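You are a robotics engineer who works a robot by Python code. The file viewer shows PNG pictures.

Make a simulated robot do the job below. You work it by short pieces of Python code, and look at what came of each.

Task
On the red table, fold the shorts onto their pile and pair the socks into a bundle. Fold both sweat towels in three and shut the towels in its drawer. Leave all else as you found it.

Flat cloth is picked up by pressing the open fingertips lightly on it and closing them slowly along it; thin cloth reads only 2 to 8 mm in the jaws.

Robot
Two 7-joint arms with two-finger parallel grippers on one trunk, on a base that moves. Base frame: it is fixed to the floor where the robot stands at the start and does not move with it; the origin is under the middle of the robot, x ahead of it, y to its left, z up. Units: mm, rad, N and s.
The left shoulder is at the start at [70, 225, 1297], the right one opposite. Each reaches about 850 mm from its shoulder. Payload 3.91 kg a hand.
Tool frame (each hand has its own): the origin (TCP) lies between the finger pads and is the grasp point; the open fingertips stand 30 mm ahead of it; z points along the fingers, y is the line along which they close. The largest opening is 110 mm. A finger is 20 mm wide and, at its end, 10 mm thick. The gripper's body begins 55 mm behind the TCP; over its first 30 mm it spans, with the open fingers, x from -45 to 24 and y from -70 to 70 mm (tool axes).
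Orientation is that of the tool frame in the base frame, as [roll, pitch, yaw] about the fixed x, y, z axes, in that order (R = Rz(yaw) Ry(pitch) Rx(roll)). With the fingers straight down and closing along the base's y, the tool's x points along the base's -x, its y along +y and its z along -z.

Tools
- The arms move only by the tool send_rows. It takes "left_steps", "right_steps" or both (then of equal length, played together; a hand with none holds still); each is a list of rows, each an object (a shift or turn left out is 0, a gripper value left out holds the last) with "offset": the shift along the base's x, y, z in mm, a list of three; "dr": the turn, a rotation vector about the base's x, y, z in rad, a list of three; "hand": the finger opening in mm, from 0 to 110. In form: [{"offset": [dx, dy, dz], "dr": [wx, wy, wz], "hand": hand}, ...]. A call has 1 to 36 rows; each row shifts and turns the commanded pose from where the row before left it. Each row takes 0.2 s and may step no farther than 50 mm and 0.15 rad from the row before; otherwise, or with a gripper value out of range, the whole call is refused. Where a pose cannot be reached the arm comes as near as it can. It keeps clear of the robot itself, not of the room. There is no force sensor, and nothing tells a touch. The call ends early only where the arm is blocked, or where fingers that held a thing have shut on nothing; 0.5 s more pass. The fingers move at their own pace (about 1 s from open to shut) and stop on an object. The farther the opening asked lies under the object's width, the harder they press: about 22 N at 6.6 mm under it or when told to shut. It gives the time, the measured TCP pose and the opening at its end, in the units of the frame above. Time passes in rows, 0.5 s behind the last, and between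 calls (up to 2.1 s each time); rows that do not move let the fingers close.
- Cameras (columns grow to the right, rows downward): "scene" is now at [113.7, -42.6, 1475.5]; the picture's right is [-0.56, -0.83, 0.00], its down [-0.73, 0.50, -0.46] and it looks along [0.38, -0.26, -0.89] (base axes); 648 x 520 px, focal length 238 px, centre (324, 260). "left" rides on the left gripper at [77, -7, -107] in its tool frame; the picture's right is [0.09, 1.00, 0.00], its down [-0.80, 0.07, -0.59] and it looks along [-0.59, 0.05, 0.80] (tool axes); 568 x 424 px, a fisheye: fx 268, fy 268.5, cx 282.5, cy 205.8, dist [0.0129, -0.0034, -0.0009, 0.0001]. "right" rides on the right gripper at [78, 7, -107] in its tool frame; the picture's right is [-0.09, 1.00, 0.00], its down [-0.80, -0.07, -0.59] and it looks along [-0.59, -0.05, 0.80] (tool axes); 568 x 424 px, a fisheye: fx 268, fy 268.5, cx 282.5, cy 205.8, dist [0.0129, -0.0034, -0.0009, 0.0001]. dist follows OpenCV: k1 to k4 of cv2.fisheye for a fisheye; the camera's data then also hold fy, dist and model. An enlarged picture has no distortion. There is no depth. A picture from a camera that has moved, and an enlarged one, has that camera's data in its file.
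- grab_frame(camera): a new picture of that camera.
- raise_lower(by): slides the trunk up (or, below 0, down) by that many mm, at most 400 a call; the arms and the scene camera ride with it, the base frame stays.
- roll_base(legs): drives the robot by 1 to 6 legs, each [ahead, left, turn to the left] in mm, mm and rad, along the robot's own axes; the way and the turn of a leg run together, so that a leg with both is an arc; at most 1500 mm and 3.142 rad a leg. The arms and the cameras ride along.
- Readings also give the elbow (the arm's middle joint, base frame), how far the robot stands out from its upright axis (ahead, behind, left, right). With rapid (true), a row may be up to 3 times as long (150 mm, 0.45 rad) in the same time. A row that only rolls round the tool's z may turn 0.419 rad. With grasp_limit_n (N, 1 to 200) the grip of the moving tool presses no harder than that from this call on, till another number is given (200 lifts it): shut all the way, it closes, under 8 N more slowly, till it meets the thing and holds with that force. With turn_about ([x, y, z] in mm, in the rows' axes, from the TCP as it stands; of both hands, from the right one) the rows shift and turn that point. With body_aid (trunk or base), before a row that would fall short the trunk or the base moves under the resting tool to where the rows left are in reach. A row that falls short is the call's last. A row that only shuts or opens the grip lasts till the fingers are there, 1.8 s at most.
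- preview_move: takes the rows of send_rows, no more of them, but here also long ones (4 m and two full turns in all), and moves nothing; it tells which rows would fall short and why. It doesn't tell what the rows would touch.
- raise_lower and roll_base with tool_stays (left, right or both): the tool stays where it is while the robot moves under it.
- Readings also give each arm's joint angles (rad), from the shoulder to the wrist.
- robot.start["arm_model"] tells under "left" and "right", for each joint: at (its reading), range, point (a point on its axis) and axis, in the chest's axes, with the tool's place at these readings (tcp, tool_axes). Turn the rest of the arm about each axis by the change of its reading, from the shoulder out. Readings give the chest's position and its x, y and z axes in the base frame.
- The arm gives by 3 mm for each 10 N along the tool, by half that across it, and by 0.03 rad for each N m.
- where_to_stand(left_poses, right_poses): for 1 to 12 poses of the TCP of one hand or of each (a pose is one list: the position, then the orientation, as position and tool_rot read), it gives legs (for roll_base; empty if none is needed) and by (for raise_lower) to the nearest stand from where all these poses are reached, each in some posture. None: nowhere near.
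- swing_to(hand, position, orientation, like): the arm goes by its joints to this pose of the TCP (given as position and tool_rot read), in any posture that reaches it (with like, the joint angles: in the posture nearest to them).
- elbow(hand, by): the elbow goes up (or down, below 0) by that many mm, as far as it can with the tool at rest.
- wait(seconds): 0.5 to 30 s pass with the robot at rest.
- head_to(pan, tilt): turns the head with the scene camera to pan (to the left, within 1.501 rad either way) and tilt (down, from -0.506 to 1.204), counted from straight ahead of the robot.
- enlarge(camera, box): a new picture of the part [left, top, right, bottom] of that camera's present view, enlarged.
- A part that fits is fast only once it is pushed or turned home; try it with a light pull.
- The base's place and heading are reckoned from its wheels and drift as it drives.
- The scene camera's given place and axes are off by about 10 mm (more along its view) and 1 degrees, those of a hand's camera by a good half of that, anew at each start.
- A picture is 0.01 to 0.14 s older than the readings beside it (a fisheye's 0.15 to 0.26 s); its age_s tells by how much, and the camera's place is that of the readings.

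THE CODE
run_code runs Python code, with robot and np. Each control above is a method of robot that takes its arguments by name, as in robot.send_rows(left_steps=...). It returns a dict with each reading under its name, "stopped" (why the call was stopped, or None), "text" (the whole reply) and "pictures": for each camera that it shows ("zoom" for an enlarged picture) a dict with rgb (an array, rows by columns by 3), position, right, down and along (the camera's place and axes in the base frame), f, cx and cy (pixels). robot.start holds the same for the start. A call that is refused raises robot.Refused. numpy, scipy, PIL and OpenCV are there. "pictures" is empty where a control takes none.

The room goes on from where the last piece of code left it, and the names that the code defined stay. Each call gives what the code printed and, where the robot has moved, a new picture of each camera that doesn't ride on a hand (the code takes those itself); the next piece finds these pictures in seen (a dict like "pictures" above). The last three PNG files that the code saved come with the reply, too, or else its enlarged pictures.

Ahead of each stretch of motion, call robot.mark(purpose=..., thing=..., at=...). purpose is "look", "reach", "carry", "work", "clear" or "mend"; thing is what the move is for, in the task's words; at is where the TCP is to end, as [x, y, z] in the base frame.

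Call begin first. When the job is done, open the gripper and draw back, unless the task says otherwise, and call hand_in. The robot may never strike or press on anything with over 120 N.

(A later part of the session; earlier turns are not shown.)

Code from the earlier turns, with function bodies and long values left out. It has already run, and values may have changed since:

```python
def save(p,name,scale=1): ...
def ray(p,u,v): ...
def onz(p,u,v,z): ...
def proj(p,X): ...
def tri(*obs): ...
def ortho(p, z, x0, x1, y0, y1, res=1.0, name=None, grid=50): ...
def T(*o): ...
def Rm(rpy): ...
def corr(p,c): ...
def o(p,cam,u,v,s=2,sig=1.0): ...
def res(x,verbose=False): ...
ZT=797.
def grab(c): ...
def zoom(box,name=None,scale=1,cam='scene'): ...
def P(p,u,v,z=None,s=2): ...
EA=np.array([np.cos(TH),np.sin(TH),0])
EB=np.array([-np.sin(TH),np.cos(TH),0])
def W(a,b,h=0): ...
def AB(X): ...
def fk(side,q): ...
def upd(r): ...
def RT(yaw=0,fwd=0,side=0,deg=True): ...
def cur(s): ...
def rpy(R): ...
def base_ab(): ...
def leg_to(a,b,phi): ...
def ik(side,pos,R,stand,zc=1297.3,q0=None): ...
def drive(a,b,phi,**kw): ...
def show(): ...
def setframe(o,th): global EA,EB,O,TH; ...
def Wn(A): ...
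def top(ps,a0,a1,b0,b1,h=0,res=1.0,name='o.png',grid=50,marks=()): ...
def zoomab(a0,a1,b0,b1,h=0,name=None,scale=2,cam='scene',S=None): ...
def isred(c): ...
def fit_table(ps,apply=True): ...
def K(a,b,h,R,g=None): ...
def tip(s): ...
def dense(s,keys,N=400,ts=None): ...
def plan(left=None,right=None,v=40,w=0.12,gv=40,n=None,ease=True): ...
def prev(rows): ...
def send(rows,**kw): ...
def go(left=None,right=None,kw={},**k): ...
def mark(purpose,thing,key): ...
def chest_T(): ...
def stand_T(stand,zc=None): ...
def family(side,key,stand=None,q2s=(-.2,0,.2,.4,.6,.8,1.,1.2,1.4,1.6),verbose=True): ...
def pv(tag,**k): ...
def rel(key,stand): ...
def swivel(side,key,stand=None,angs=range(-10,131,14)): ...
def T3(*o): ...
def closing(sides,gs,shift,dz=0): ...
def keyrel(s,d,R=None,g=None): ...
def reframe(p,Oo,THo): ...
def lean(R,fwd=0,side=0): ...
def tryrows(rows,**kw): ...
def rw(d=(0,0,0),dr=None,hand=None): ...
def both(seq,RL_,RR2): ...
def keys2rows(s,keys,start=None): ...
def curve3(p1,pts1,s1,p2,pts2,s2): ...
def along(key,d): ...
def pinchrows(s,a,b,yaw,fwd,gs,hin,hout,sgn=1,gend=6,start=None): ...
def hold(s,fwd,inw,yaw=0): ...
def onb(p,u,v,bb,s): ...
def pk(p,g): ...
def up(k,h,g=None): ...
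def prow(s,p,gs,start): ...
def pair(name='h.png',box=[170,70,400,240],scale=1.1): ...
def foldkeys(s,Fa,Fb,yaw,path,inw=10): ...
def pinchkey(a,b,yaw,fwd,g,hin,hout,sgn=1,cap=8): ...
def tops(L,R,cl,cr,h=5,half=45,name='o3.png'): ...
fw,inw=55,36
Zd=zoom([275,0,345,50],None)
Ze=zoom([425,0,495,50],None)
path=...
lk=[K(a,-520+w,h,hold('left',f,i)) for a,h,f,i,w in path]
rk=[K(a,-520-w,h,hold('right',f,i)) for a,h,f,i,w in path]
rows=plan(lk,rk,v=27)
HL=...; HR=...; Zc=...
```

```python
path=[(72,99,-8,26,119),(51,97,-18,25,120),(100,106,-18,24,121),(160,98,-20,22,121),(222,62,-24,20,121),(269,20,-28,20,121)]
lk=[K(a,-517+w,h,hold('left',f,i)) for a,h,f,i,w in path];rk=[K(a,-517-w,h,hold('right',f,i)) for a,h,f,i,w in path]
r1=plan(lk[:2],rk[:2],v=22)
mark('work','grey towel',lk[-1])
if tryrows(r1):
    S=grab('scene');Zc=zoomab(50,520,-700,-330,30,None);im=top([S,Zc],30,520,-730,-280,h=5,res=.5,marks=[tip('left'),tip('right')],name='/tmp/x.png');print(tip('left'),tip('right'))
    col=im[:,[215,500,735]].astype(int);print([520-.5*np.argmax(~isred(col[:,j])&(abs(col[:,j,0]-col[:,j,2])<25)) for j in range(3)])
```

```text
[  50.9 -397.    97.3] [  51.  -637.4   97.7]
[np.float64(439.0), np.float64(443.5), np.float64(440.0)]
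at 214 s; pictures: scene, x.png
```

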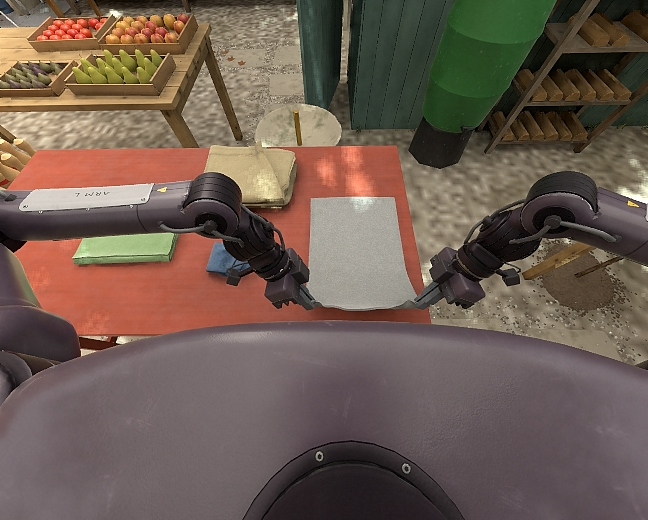

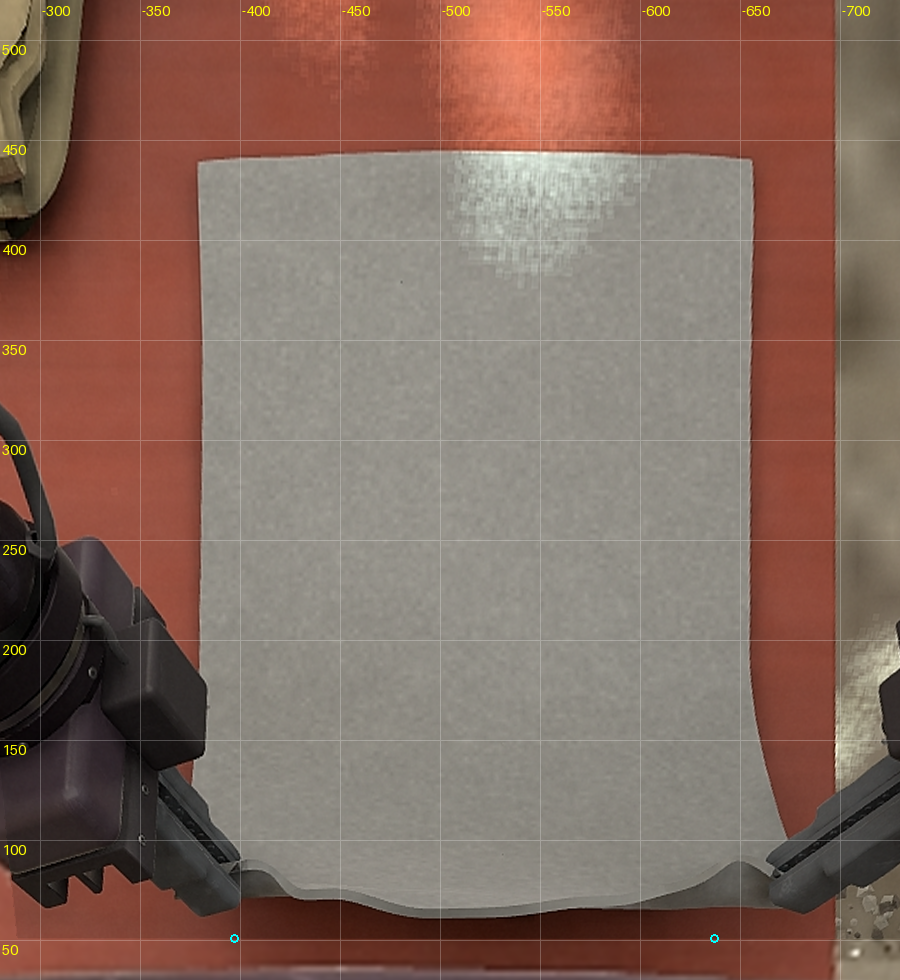

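```python
show()
for k in lk: print(k)
for k in rk: print(k)
S=grab('scene')
zoomab(-50,500,-760,-300,0,'g0')
import inspect
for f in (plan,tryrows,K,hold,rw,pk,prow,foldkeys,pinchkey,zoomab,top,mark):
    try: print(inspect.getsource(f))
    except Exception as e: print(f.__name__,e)
```

```text
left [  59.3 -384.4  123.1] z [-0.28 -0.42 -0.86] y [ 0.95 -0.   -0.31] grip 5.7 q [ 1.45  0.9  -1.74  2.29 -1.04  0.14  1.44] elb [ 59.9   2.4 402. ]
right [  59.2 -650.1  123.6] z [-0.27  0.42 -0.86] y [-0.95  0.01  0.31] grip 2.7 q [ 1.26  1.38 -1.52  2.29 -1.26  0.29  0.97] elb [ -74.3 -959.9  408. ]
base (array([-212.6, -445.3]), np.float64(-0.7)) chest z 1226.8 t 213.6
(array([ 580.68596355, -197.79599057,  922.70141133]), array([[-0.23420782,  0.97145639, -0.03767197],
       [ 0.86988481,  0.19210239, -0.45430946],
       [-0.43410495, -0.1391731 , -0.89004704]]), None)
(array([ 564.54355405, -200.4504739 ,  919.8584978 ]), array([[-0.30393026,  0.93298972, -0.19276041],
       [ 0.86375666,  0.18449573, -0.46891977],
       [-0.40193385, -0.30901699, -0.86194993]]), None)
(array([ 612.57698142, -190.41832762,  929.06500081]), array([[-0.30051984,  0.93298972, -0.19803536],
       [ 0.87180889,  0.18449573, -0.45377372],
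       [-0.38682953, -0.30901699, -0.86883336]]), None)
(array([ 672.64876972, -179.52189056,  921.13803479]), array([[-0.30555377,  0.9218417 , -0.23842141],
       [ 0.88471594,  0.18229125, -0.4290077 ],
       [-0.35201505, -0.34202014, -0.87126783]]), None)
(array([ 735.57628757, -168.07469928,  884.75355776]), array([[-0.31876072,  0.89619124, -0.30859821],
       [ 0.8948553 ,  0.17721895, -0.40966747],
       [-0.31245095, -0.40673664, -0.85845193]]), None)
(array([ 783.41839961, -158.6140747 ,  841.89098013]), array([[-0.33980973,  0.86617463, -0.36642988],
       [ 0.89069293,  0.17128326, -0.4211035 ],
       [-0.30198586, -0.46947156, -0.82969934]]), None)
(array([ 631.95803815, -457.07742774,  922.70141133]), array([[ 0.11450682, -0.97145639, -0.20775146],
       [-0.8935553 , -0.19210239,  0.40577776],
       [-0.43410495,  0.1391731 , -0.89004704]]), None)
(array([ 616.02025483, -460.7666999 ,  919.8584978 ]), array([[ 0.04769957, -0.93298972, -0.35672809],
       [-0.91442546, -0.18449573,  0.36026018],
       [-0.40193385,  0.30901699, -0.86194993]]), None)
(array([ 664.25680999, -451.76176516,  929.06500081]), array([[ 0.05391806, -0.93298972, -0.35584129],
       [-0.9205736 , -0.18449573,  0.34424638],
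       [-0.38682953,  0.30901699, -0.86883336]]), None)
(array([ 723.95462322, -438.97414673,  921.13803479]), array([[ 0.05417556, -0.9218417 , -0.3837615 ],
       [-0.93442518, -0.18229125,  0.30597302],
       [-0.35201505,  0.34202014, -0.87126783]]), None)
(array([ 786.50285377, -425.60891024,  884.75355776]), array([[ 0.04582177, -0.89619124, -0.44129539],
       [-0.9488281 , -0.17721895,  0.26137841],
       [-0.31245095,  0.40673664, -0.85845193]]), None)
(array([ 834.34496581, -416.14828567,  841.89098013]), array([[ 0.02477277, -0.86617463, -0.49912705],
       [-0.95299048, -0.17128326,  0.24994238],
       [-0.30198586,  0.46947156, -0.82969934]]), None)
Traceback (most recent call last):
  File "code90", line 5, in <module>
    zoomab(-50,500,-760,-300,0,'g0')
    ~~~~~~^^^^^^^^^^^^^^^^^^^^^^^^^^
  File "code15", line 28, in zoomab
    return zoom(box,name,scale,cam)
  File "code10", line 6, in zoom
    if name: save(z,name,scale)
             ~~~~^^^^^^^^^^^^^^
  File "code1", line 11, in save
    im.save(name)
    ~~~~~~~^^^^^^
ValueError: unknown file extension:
at 214 s; pictures: 477_zoom.png
```

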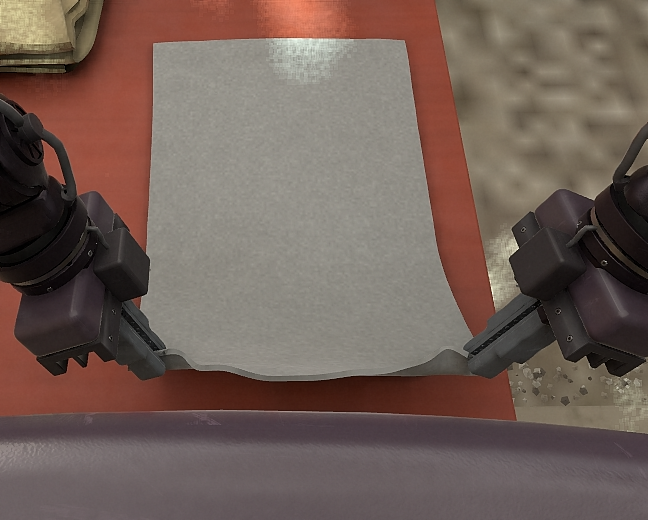

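```python
import inspect
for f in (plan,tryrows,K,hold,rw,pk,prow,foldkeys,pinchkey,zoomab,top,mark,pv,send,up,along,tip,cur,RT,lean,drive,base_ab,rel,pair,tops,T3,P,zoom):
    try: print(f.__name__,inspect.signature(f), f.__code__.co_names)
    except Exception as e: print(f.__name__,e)
print(tip('left'),tip('right'))
rows=plan(lk[2:],rk[2:],v=24)
print(type(rows), {k:len(v) for k,v in rows.items()} if isinstance(rows,dict) else len(rows))
print(prev(rows))
```

```text
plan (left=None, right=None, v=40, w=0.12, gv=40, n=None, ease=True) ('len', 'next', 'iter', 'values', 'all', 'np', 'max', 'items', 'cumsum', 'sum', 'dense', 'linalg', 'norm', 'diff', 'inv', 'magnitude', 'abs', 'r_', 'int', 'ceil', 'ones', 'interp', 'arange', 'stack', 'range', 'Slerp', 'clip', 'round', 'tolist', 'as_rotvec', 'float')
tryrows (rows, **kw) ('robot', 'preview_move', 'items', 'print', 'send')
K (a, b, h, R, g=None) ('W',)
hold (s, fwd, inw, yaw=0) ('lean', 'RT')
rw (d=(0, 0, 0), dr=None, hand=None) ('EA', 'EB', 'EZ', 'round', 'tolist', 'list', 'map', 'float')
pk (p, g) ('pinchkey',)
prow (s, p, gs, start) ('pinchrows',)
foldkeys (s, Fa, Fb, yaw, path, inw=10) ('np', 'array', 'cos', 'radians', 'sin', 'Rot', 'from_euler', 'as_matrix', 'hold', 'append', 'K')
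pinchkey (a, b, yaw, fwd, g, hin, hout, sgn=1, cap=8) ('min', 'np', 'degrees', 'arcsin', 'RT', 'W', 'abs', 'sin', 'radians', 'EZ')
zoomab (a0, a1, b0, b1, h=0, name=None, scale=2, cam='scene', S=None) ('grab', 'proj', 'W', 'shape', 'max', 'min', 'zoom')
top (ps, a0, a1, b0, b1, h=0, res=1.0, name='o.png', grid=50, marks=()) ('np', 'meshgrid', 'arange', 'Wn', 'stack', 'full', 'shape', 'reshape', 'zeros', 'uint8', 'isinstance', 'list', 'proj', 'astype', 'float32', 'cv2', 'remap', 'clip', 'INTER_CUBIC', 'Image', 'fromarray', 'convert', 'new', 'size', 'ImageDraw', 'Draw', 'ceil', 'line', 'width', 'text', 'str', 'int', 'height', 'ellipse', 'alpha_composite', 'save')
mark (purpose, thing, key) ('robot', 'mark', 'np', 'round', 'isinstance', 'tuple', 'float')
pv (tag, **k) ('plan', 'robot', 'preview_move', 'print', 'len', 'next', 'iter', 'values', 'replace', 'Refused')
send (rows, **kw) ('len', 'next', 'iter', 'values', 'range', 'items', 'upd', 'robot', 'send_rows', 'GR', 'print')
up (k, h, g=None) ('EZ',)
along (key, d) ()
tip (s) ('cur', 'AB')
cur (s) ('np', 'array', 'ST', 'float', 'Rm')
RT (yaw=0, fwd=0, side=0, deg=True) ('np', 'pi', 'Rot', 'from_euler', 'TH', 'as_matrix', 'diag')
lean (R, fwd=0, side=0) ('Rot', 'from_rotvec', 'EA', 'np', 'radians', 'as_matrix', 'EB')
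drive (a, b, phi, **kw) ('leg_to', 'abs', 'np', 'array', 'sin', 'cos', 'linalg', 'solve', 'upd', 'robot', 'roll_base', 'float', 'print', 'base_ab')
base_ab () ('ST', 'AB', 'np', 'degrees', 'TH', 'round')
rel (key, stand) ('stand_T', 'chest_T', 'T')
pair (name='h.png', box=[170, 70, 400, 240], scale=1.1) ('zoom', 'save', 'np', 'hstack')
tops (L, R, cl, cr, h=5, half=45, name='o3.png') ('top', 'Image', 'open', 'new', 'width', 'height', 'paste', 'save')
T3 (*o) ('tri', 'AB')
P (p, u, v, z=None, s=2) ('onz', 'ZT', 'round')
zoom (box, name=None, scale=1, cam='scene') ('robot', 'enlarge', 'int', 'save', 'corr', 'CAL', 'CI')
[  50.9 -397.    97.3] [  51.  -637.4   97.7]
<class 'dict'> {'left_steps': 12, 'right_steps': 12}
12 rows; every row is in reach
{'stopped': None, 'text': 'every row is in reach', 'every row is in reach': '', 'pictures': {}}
at 214 s; pictures: scene
```

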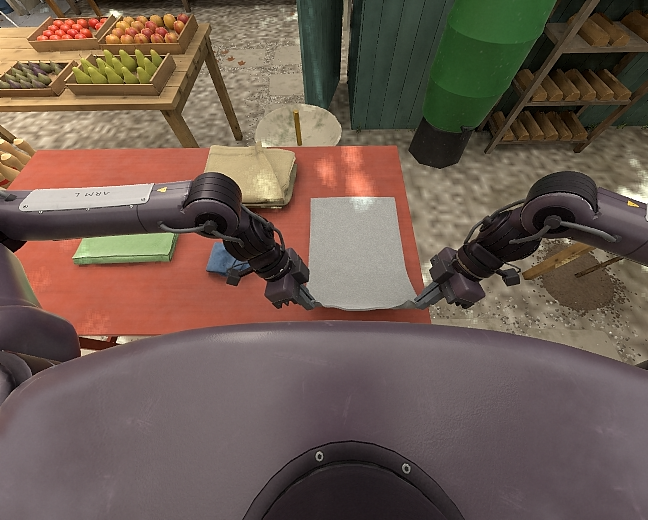

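```python
mark('work','grey sweat towel: fold the near third over',lk[-1])
tryrows(plan(lk[2:],rk[2:],v=24))
show(); print(tip('left'),tip('right'))
Z=zoomab(50,500,-760,-300,0,'g1.png')
```

```text
left [ 282.6 -385.9   44.5] z [-0.43 -0.34 -0.83] y [ 0.89 -0.   -0.46] grip 5.7 q [ 1.47  0.25 -1.97  1.01 -1.21  0.71  0.88] elb [ 151.4 -163.5  392. ]
right [ 282.7 -648.    45. ] z [-0.44  0.34 -0.83] y [-0.89 -0.    0.46] grip 2.7 q [ 1.53  0.46 -2.13  1.02 -1.27  0.81  0.59] elb [ 130.8 -788.4  409. ]
base (array([-212.7, -445.2]), np.float64(-0.7)) chest z 1227.2 t 216.9
[ 269.6 -396.2   19.5] [ 269.5 -637.8   20. ]
at 217 s; pictures: scene, g1.png
```

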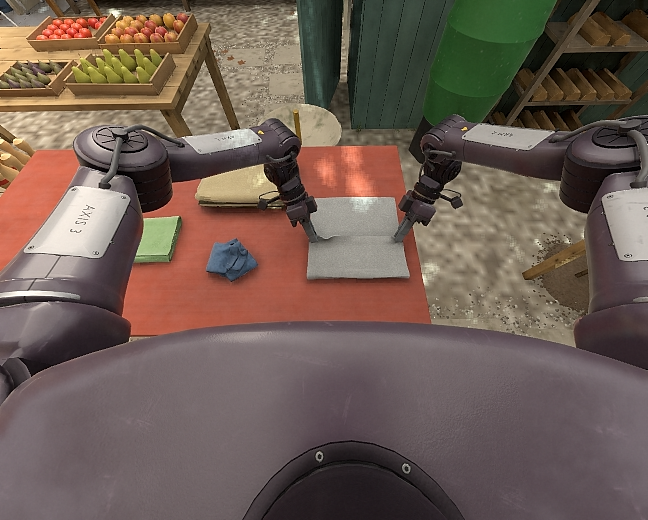

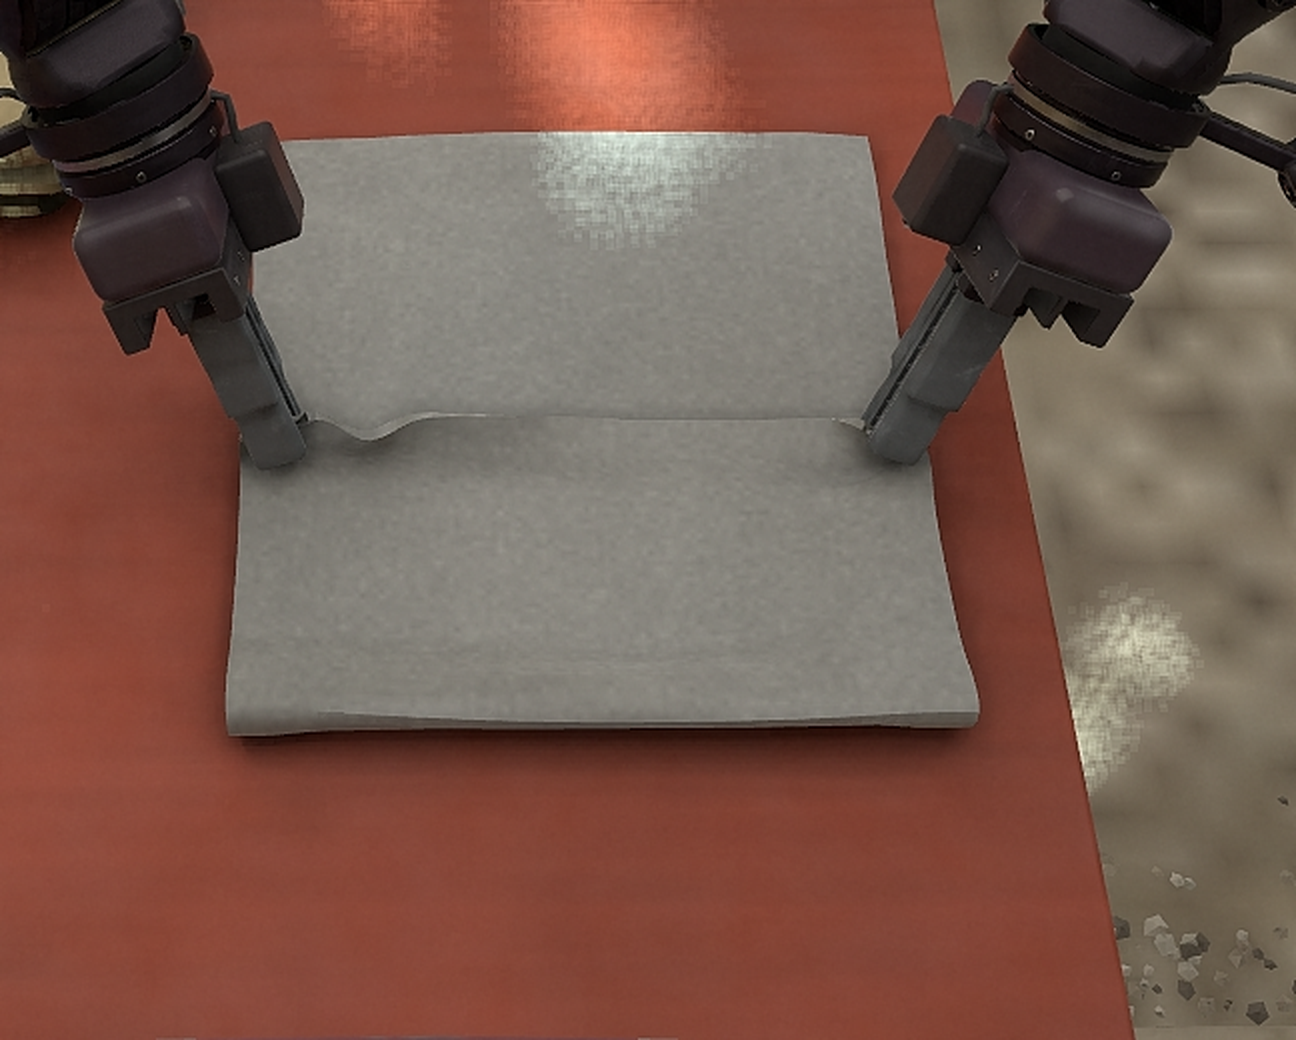

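```python
for nm,(u,v,h) in dict(crL=(230,728,10),crM=(600,724,12),crR=(978,718,10),farL=(290,142,5),farM=(600,131,5),farR=(868,137,5),endM=(600,417,22)).items():
    print(nm,P(Z,u,v,ZT+h,2) if True else '')
print(AB(P(Z,230,728,ZT+10,2)))
pair('h.png',[120,40,450,300],1.0)
```

```text
crL [ 654.5 -176.7  807. ]
crM [ 681.9 -313.3  809. ]
crR [ 712.2 -452.2  807. ]
farL [ 940.2 -137.3  802. ]
farM [ 972.2 -274.3  802. ]
farR [ 990.8 -393.3  802. ]
endM [ 809.9 -294.7  819. ]
[ 152.3 -378.5   10. ]
at 217 s; pictures: h.png
```

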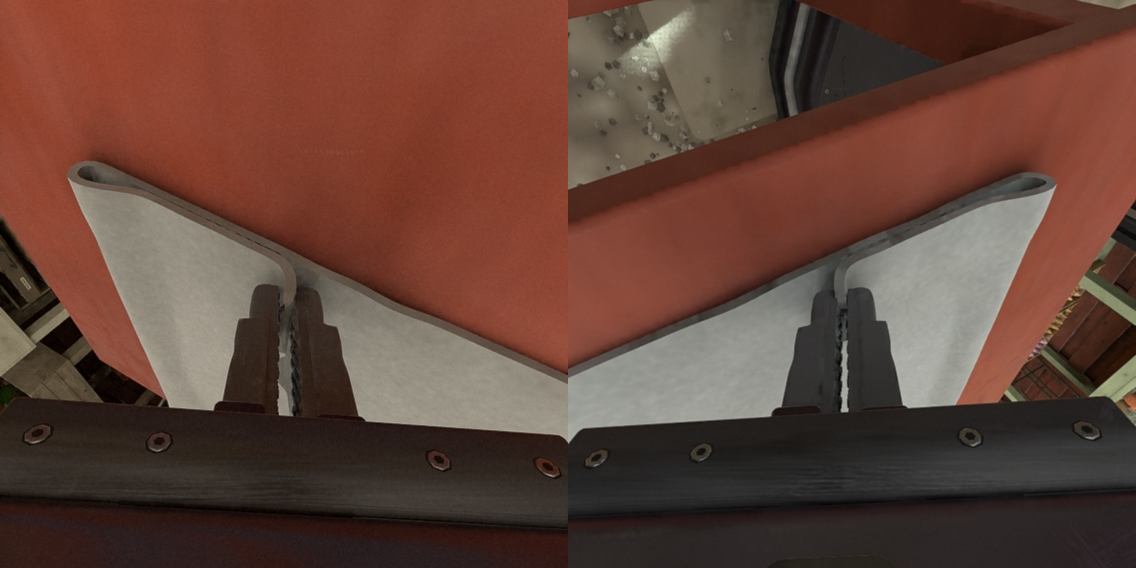

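```python
for nm,(u,v,h) in dict(crL=(230,728,10),crM=(600,724,12),crR=(978,718,10),farL=(290,142,5),farM=(600,131,5),farR=(868,137,5),endM=(600,417,22)).items():
    print(nm,AB(P(Z,u,v,ZT+h,2)))
top([Z],100,500,-720,-330,h=5,res=0.5,name='o.png')
```

```text
crL [ 152.3 -378.5   10. ]
crM [ 152.6 -517.8   12. ]
crR [ 155.4 -659.9   10. ]
farL [ 440.2 -395.2    5. ]
farM [ 445.  -535.8    5. ]
farR [ 440.2 -656.2    5. ]
endM [ 281.8 -524.4   22. ]
at 217 s; pictures: o.png
```

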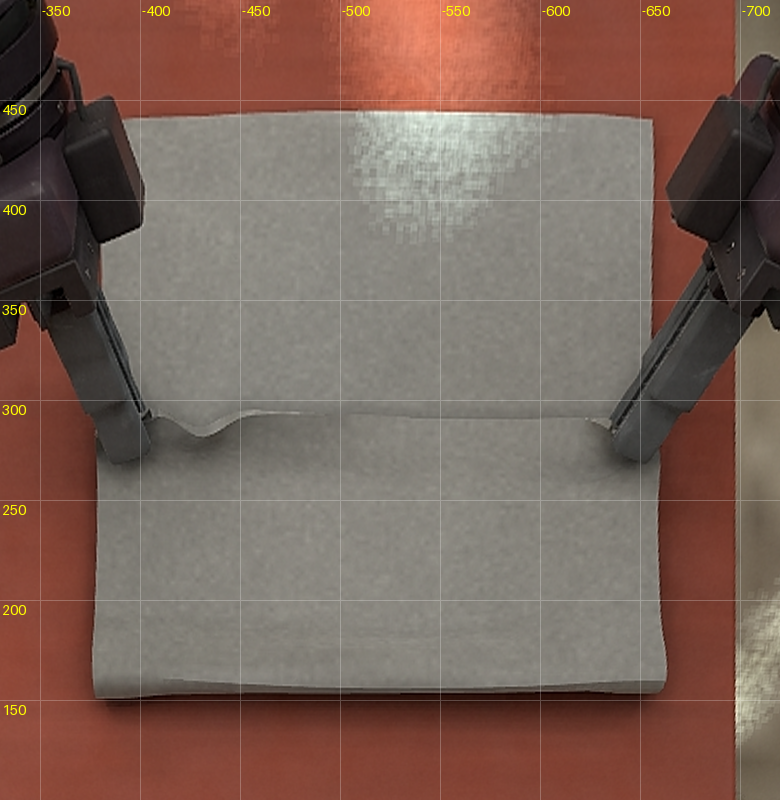

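```python
pL=dict(a=440-41,b=-405,yaw=-90,fwd=10,hin=2.8,hout=-1,sgn=1)
pR=dict(a=440-41,b=-631,yaw=90,fwd=10,hin=2.8,hout=-1,sgn=-1)
kL=pk(pL,44); kR=pk(pR,44)
print(AB(kL[0]),kL[1][:,2]@EA,AB(kR[0]))
def relk(s,b,sg):
    return [K(272,b,25,hold(s,-28,20),22),K(290,b+sg*3,34,hold(s,-22,17),26),K(340,b+sg*0,52,hold(s,-8,9),36)]
LK=relk('left',-396,1)+[up(kL,25)]
RK=relk('right',-638,-1)+[up(kR,25)]
pv('approach',left=LK,right=RK,v=32)
Fa=297
path=[(88,52,0),(32,90,16),(-35,82,30),(-78,52,40),(-106,29,46)]
fL=foldkeys('left',Fa,-405,0,path); fR=foldkeys('right',Fa,-631,0,path)
for k in fL+fR: print(AB(k[0]),np.round([k[1][:,2]@EA,k[1][:,2]@EB,k[1][2,2]],2),np.round([k[1][:,1]@EA,k[1][:,1]@EB,k[1][2,1]],2))
pv('fold',left=[kL]+fL,right=[kR]+fR,v=45)
```

```text
[ 423.  -399.8   32.1] -0.06930128632308132 [ 423.  -636.2   32.1]
approach 8 | every row is in reach
[ 385.  -399.8   81.5] [-0.   -0.17 -0.98] [ 1. -0.  0.]
[ 320.9 -399.8  118.4] [ 0.27 -0.17 -0.95] [ 0.96 -0.    0.28]
[ 247.2 -399.8  107.6] [ 0.49 -0.17 -0.85] [ 0.87 -0.    0.5 ]
[ 200.  -399.8   74.6] [ 0.63 -0.17 -0.75] [ 0.77 -0.    0.64]
[ 169.7 -399.8   49.5] [ 0.71 -0.17 -0.68] [ 0.69 -0.    0.72]
[ 385.  -636.2   81.5] [ 0.    0.17 -0.98] [-1.  0.  0.]
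[ 320.9 -636.2  118.4] [ 0.27  0.17 -0.95] [-0.96  0.   -0.28]
[ 247.2 -636.2  107.6] [ 0.49  0.17 -0.85] [-0.87  0.   -0.5 ]
[ 200.  -636.2   74.6] [ 0.63  0.17 -0.75] [-0.77  0.   -0.64]
[ 169.7 -636.2   49.5] [ 0.71  0.17 -0.68] [-0.69  0.   -0.72]
fold 14 | left hand would fall short: row 4 (row 4: joint 3 at its end (1 is at the shoulder); short by 23.0 mm and 0.105 rad; another posture of the arm reaches the last pose; with body_aid the robot looks for a place from which the rows are in reach)
at 217 s; pictures: scene
```

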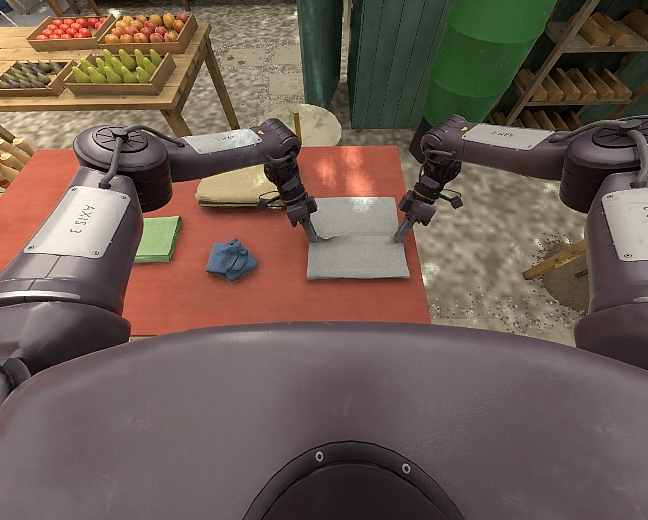

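```python
pv('chain',left=LK+[kL],right=RK+[kR],v=40)
pv('chain',left=LK+[kL,pk(pL,0)]+fL,right=RK+[kR,pk(pR,0)]+fR,v=48)
print(robot.start['arm_model']['left'].keys() if isinstance(robot.start['arm_model']['left'],dict) else robot.start['arm_model']['left'])
m=robot.start['arm_model']['left']
print(m)
```

```text
chain 8 | every row is in reach
chain 16 | every row is in reach
dict_keys(['at', 'range', 'point', 'axis', 'slides', 'tcp', 'tool_axes'])
{'at': [0.15376, -0.08011, -0.49882, 1.69821, 0.01274, -1.86925, 0.49236], 'range': [[-1.15192, 2.96706], [-0.40143, 2.56563], [-2.56563, 2.56563], [0.03491, 2.51327], [-1.46608, 1.46608], [-2.00713, 2.00713], [-3.00197, 3.00197]], 'point': [[65.7, 157.5, 0.1], [65.7, 227.5, 0.0], [79.8, 220.1, -88.6], [129.7, 193.4, -291.8], [372.9, 58.8, -225.5], [435.9, 25.0, -203.0], [436.2, 24.8, -258.0]], 'axis': [[0.0, -1.0, 0.0019], [0.9877, 0.0003, 0.1565], [-0.156, 0.0818, 0.9844], [-0.4835, -0.8754, -0.0039], [-0.2642, 0.1417, 0.954], [-0.4728, -0.8812, 0.0], [-0.0052, 0.0028, 1.0]], 'slides': [False, False, False, False, False, False, False], 'tcp': [436.9, 24.5, -393.0], 'tool_axes': [[-1.0, 0.0001, -0.0052], [0.0001, 1.0, -0.0028], [0.0052, -0.0028, -1.0]]}
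at 217 s; pictures: scene
```

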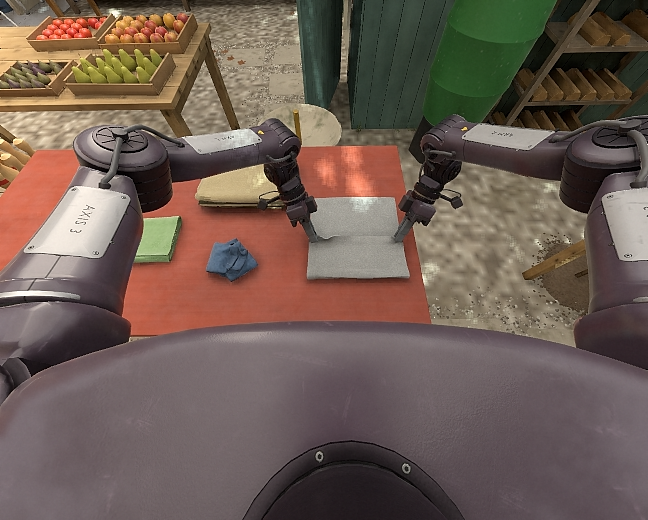

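```python
mark('clear','grey sweat towel: let the flap go',LK[1])
r0=[rw((3,0,5),hand=22),rw(),rw()]
send({'left_steps':r0,'right_steps':r0})
mark('reach','grey sweat towel: far corners',kL)
tryrows(plan(LK[1:],RK[1:],v=30))
show(); print(tip('left'),tip('right'))
Z=zoomab(50,500,-760,-300,0,'g1.png')
pair('h.png',[120,40,450,300],1.0)
```

```text
left [ 426.  -401.1   57.1] z [-0.07 -0.17 -0.98] y [ 1.    0.   -0.08] grip 34.6 q [ 1.49 -0.16 -2.34  0.4  -1.04  0.81  0.82] elb [ 149.1 -283.4  392. ]
right [ 422.5 -636.    56.9] z [-0.07  0.17 -0.98] y [-1.    0.    0.07] grip 35.0 q [ 1.54  0.21 -2.17  0.65 -1.11  0.62  0.57] elb [ 151.1 -717.   411. ]
base (array([-212.7, -445.2]), np.float64(-0.7)) chest z 1227.1 t 221.4
[ 423.7 -406.3   27.6] [ 420.5 -630.9   27.4]
at 221 s; pictures: scene, g1.png, h.png
```

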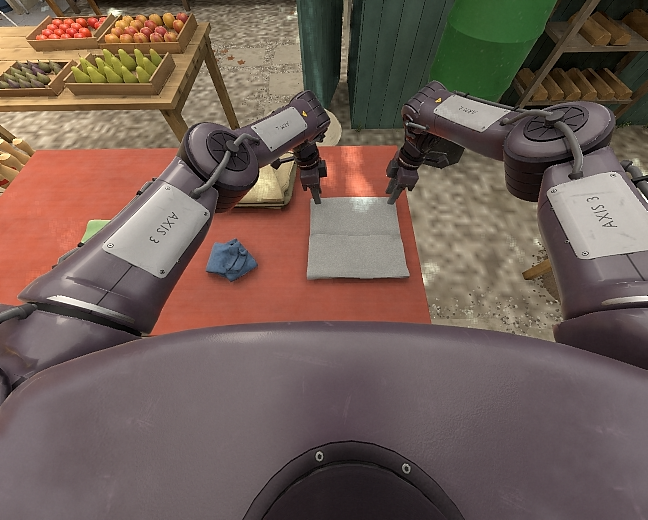

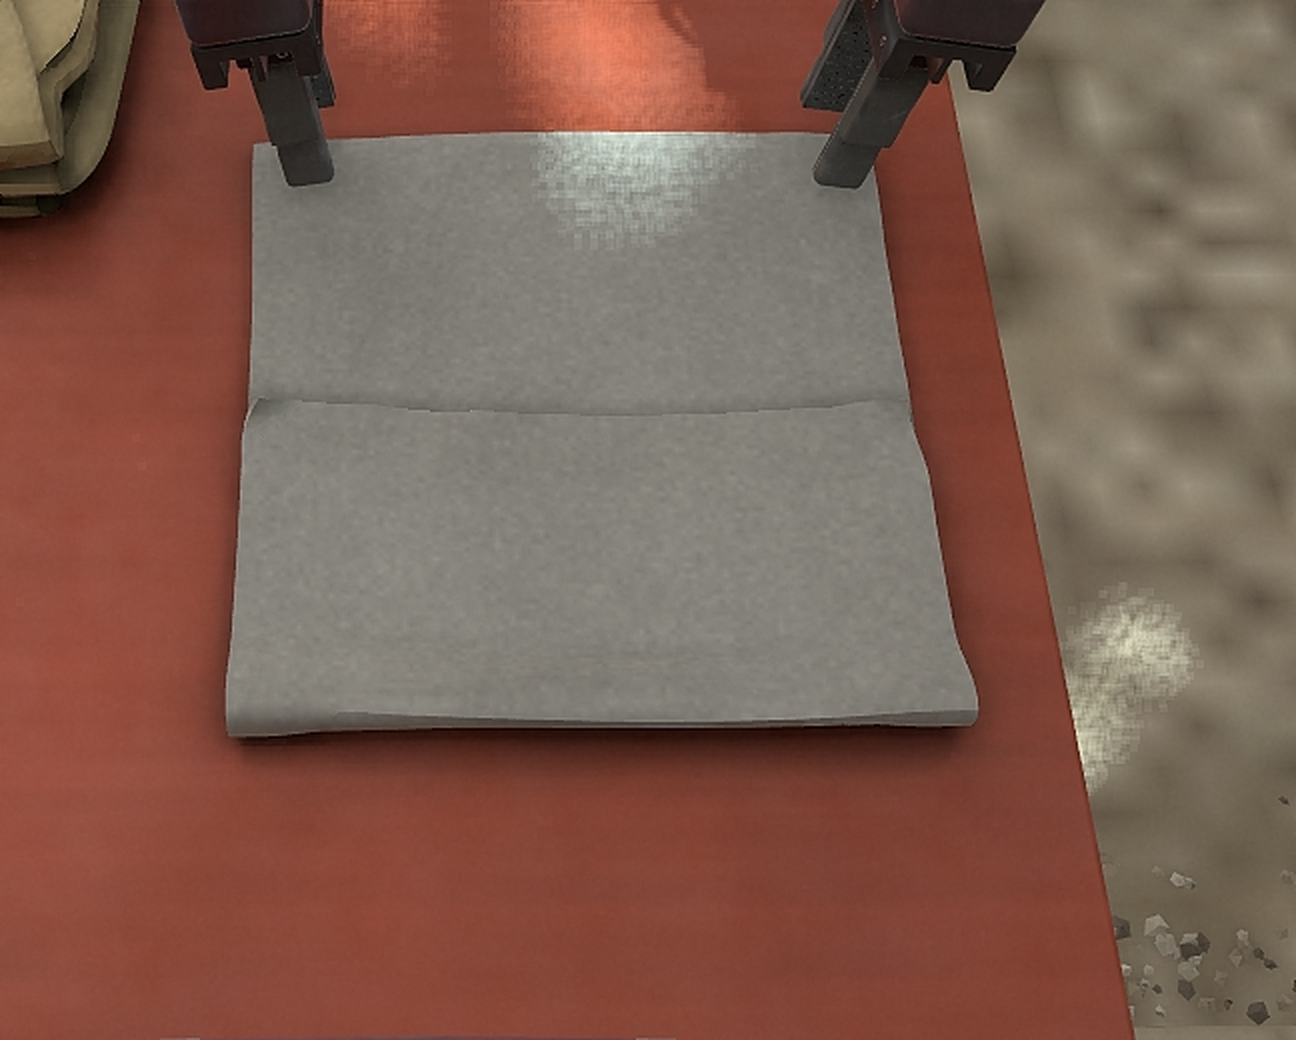

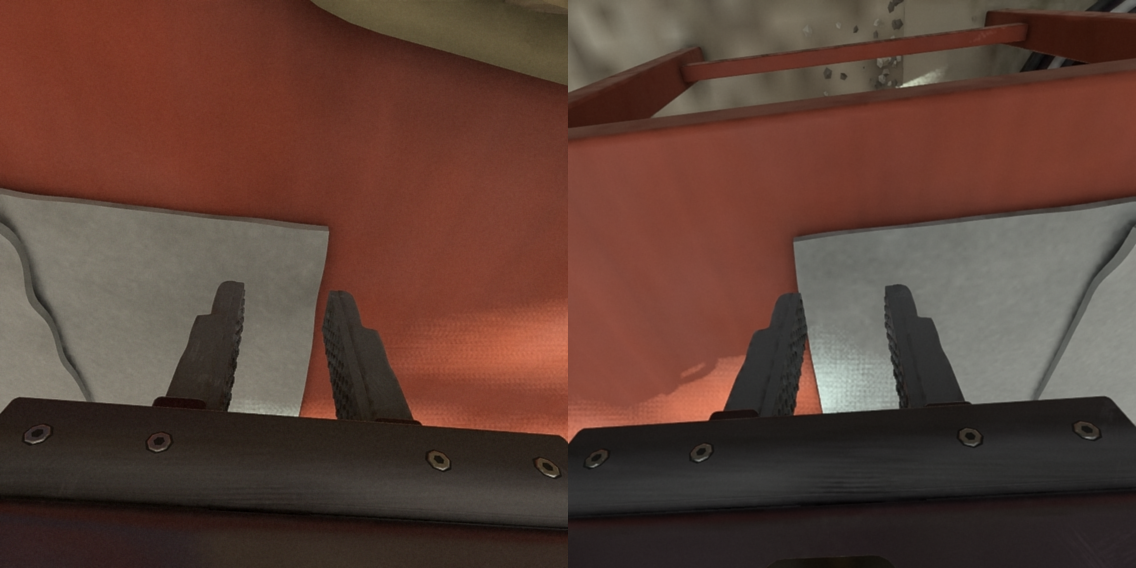

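```python
L=zoom([120,40,450,300],None,1,'left'); R=zoom([120,40,450,300],None,1,'right')
tops(L,R,(425,-405),(425,-631),h=5,half=55,name='o3.png')
top([Z],100,500,-720,-330,h=8,res=0.5,name='o.png')
```

```text
at 221 s; pictures: o2.png, o3.png, o.png
```

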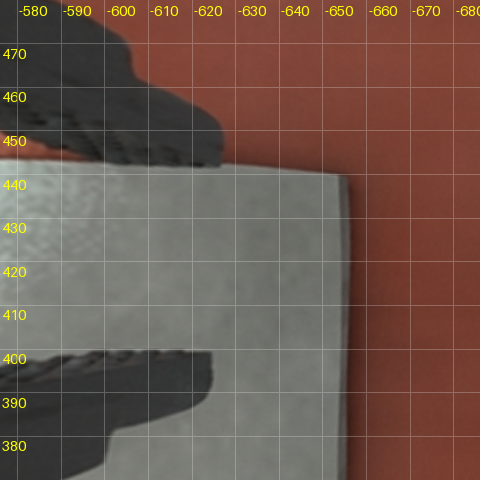

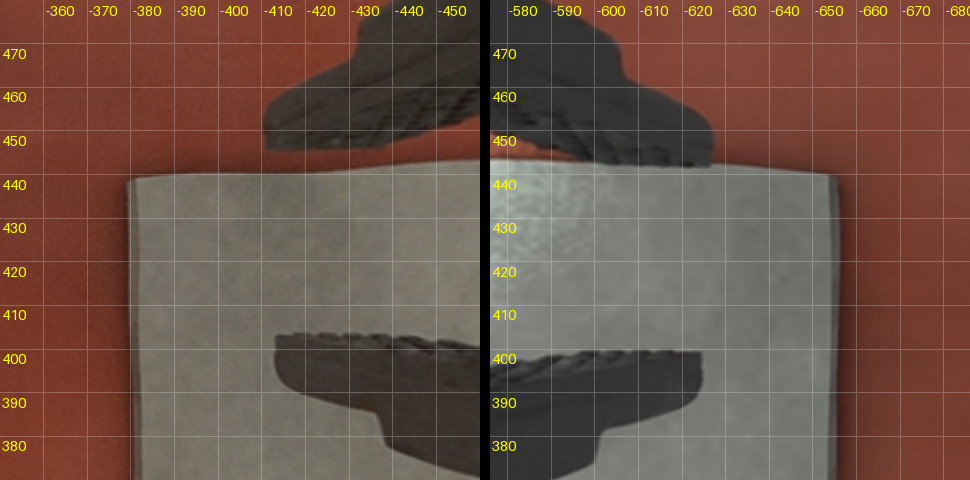

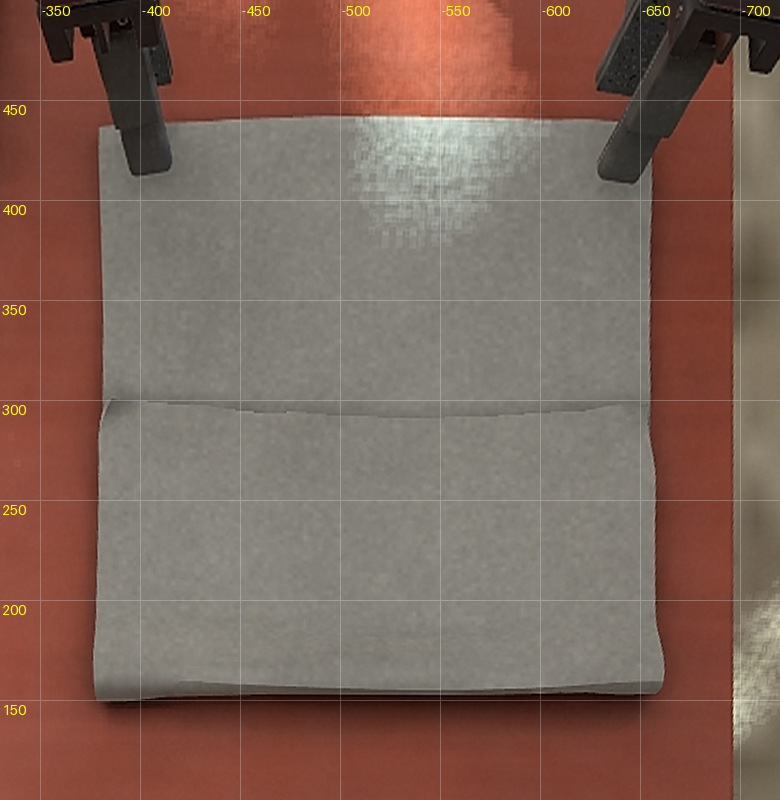

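```python
pL=dict(a=440-41,b=-405,yaw=-90,fwd=10,hin=2.8,hout=-1,sgn=1)
pR=dict(a=442-41,b=-631,yaw=90,fwd=10,hin=2.8,hout=-1,sgn=-1)
kL=pk(pL,44); kR=pk(pR,44)
rows=plan([up(kL,14,44),kL],[up(kR,14,44),kR],n=4)
print(rows)
rl=prow('left',pL,[38,32,26,20,14,0],kL[:2]); rr=prow('right',pR,[38,32,26,20,14,0],kR[:2])
print(rl)
full={'left_steps':rows['left_steps']+rl,'right_steps':rows['right_steps']+rr}
print(prev(full)['text'])
```

```text
{'left_steps': [{'offset': [-1.89, 0.43, -4.64], 'dr': [-2e-05, -0.00222, -0.0003], 'hand': 39.5}, {'offset': [-1.25, 0.28, -8.23], 'dr': [-2e-05, -0.00291, -0.00039], 'hand': 44.0}, {'offset': [0.0, 0.0, -8.38], 'dr': [0.0, 0.0, 0.0]}, {'offset': [0.0, 0.0, -3.75], 'dr': [0.0, 0.0, 0.0]}], 'right_steps': [{'offset': [1.5, 0.17, -4.53], 'dr': [0.00117, 0.00105, 0.00059], 'hand': 39.5}, {'offset': [0.99, 0.11, -8.12], 'dr': [0.00153, 0.00137, 0.00077], 'hand': 44.0}, {'offset': [0.0, 0.0, -8.37], 'dr': [0.0, 0.0, 0.0]}, {'offset': [0.0, 0.0, -3.77], 'dr': [0.0, 0.0, 0.0]}]}
([{'offset': [-3.58, -0.71, -0.03], 'dr': [-0.00238, 0.01204, -0.0]}, {'offset': [0.0, 0.0, 0.0], 'dr': [0.0, 0.0, 0.0], 'hand': 38.0}, {'offset': [0.88, 0.17, 0.01], 'dr': [0.00067, -0.00339, 0.0], 'hand': 32.0}, {'offset': [-2.62, -0.52, -0.03], 'dr': [-0.0022, 0.01113, -0.0], 'hand': 26.0}, {'offset': [-2.51, -0.5, -0.04], 'dr': [-0.00294, 0.01486, -0.0], 'hand': 20.0}, {'offset': [-2.34, -0.46, -0.07], 'dr': [-0.00412, 0.02085, 0.0], 'hand': 14.0}, {'offset': [-2.57, -0.51, 0.18], 'dr': [-0.00245, 0.01238, 0.0], 'hand': 0.0}, {'offset': [-3.89, -0.77, 0.56], 'dr': [0.0, 0.0, 0.0]}], (array([ 907.63930477, -148.37303951,  829.67980712]), array([[-0.21475121,  0.97145639, -0.10076904],
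       [ 0.96141161,  0.19210239, -0.19693753],
       [-0.17195825, -0.1391731 , -0.97522367]]), None))
Traceback (most recent call last):
  File "code99", line 8, in <module>
    full={'left_steps':rows['left_steps']+rl,'right_steps':rows['right_steps']+rr}
                       ~~~~~~~~~~~~~~~~~~^~~
TypeError: can only concatenate list (not "tuple") to list
at 221 s; pictures: none, as the robot has not moved
```

```python
rows['left_steps'][0]['hand']=44.0; rows['right_steps'][0]['hand']=44.0
full={'left_steps':rows['left_steps']+rl[0],'right_steps':rows['right_steps']+rr[0]}
mark('reach','grey sweat towel: pinch the far corners',rl[1])
tryrows(full)
show(); print(tip('left'),tip('right'))
pair('h.png',[170,70,400,240],1.0)
Z=zoomab(50,500,-760,-300,0,'g1.png')
```

```text
left [ 407.  -399.1   35.9] z [-0.13 -0.17 -0.98] y [ 0.99 -0.   -0.13] grip 7.2 q [ 1.47 -0.14 -2.37  0.46 -0.99  0.84  0.88] elb [ 150.3 -277.5  387. ]
right [ 410.  -636.3   35.8] z [-0.13  0.18 -0.98] y [-0.99 -0.    0.14] grip 6.8 q [ 1.49  0.14 -2.27  0.55 -1.1   0.76  0.56] elb [ 153. -697.  394.]
base (array([-212.5, -445.3]), np.float64(-0.7)) chest z 1226.9 t 224.7
[ 403.1 -404.2    6.6] [ 406.  -631.     6.5]
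at 225 s; pictures: scene, h.png, g1.png
```

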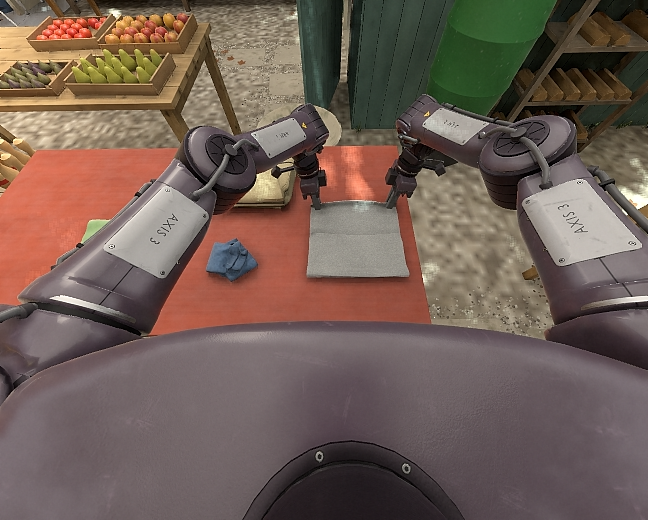

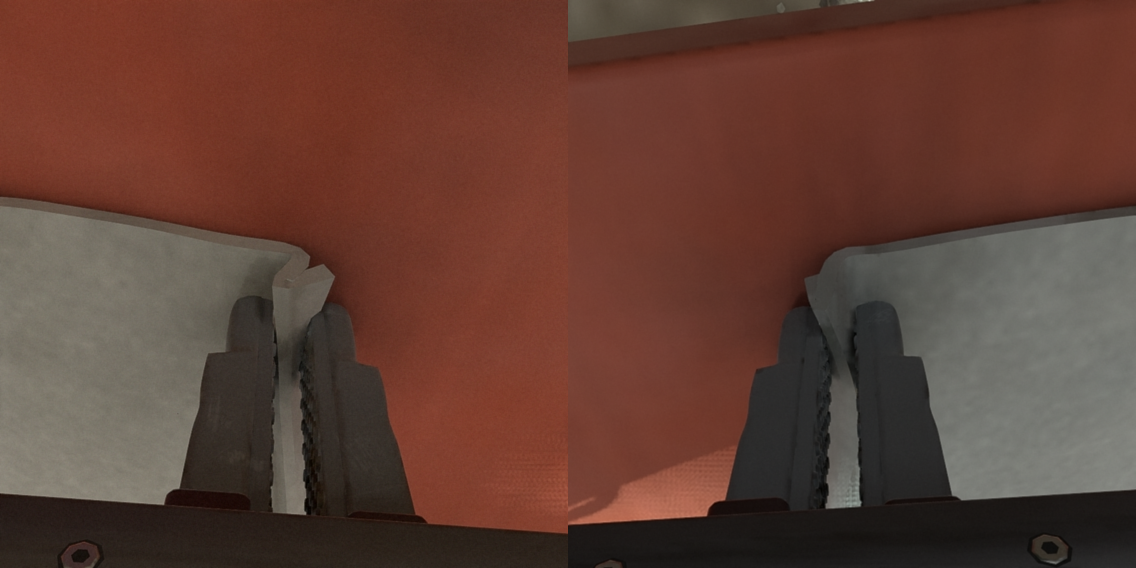

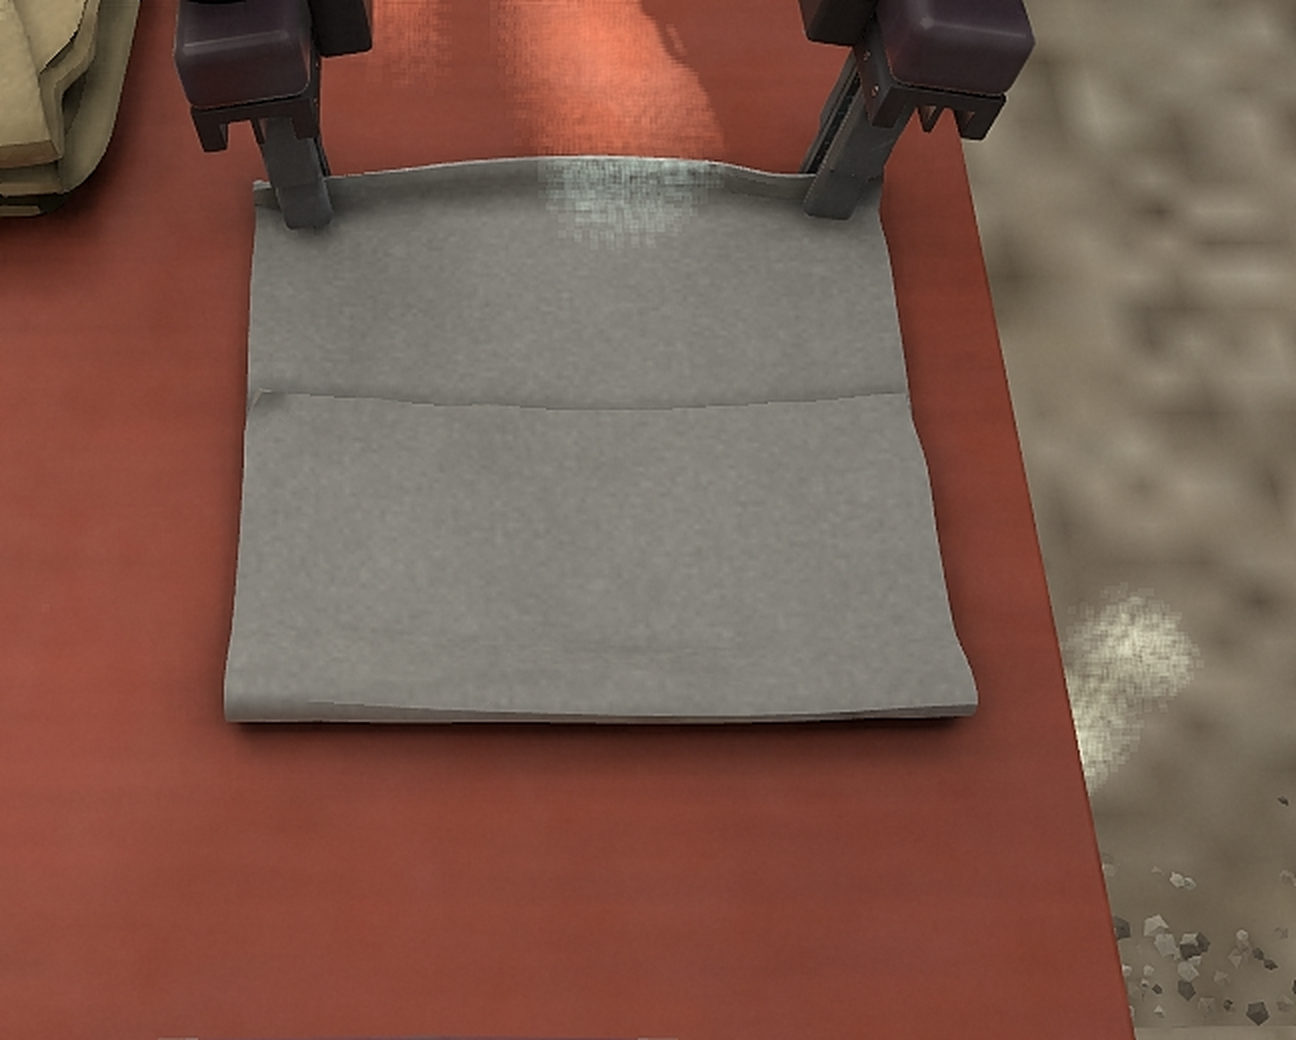

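```python
Fa=303
path=[(84,48,0),(30,84,16),(-32,77,30),(-72,50,40),(-100,28,46)]
fL=foldkeys('left',Fa,-404,0,path); fR=foldkeys('right',Fa+1,-631,0,path)
mark('work','grey sweat towel: fold the far third over',fL[-1])
tryrows(plan(fL,fR,v=24))
show(); print(tip('left'),tip('right'))
pair('h.png',[120,40,450,300],1.0)
Z=zoomab(50,500,-760,-300,0,'g1.png')
```

```text
left [ 177.7 -398.3   46.1] z [ 0.71 -0.17 -0.69] y [0.7  0.   0.72] grip 4.6 q [ 1.54  0.39 -2.32  2.16 -0.59 -1.21  1.32] elb [ 141.5 -120.8  408. ]
right [ 181.6 -636.6   46.2] z [ 0.7   0.17 -0.69] y [-0.7   0.   -0.72] grip 4.6 q [ 1.18  1.25 -2.23  2.28  0.4  -0.79 -0.14] elb [ -48.7 -948.6  377. ]
base (array([-212.7, -445.2]), np.float64(-0.7)) chest z 1227.4 t 228.4
[ 198.9 -403.4   25.5] [ 202.8 -631.4   25.6]
at 228 s; pictures: scene, h.png, g1.png
```

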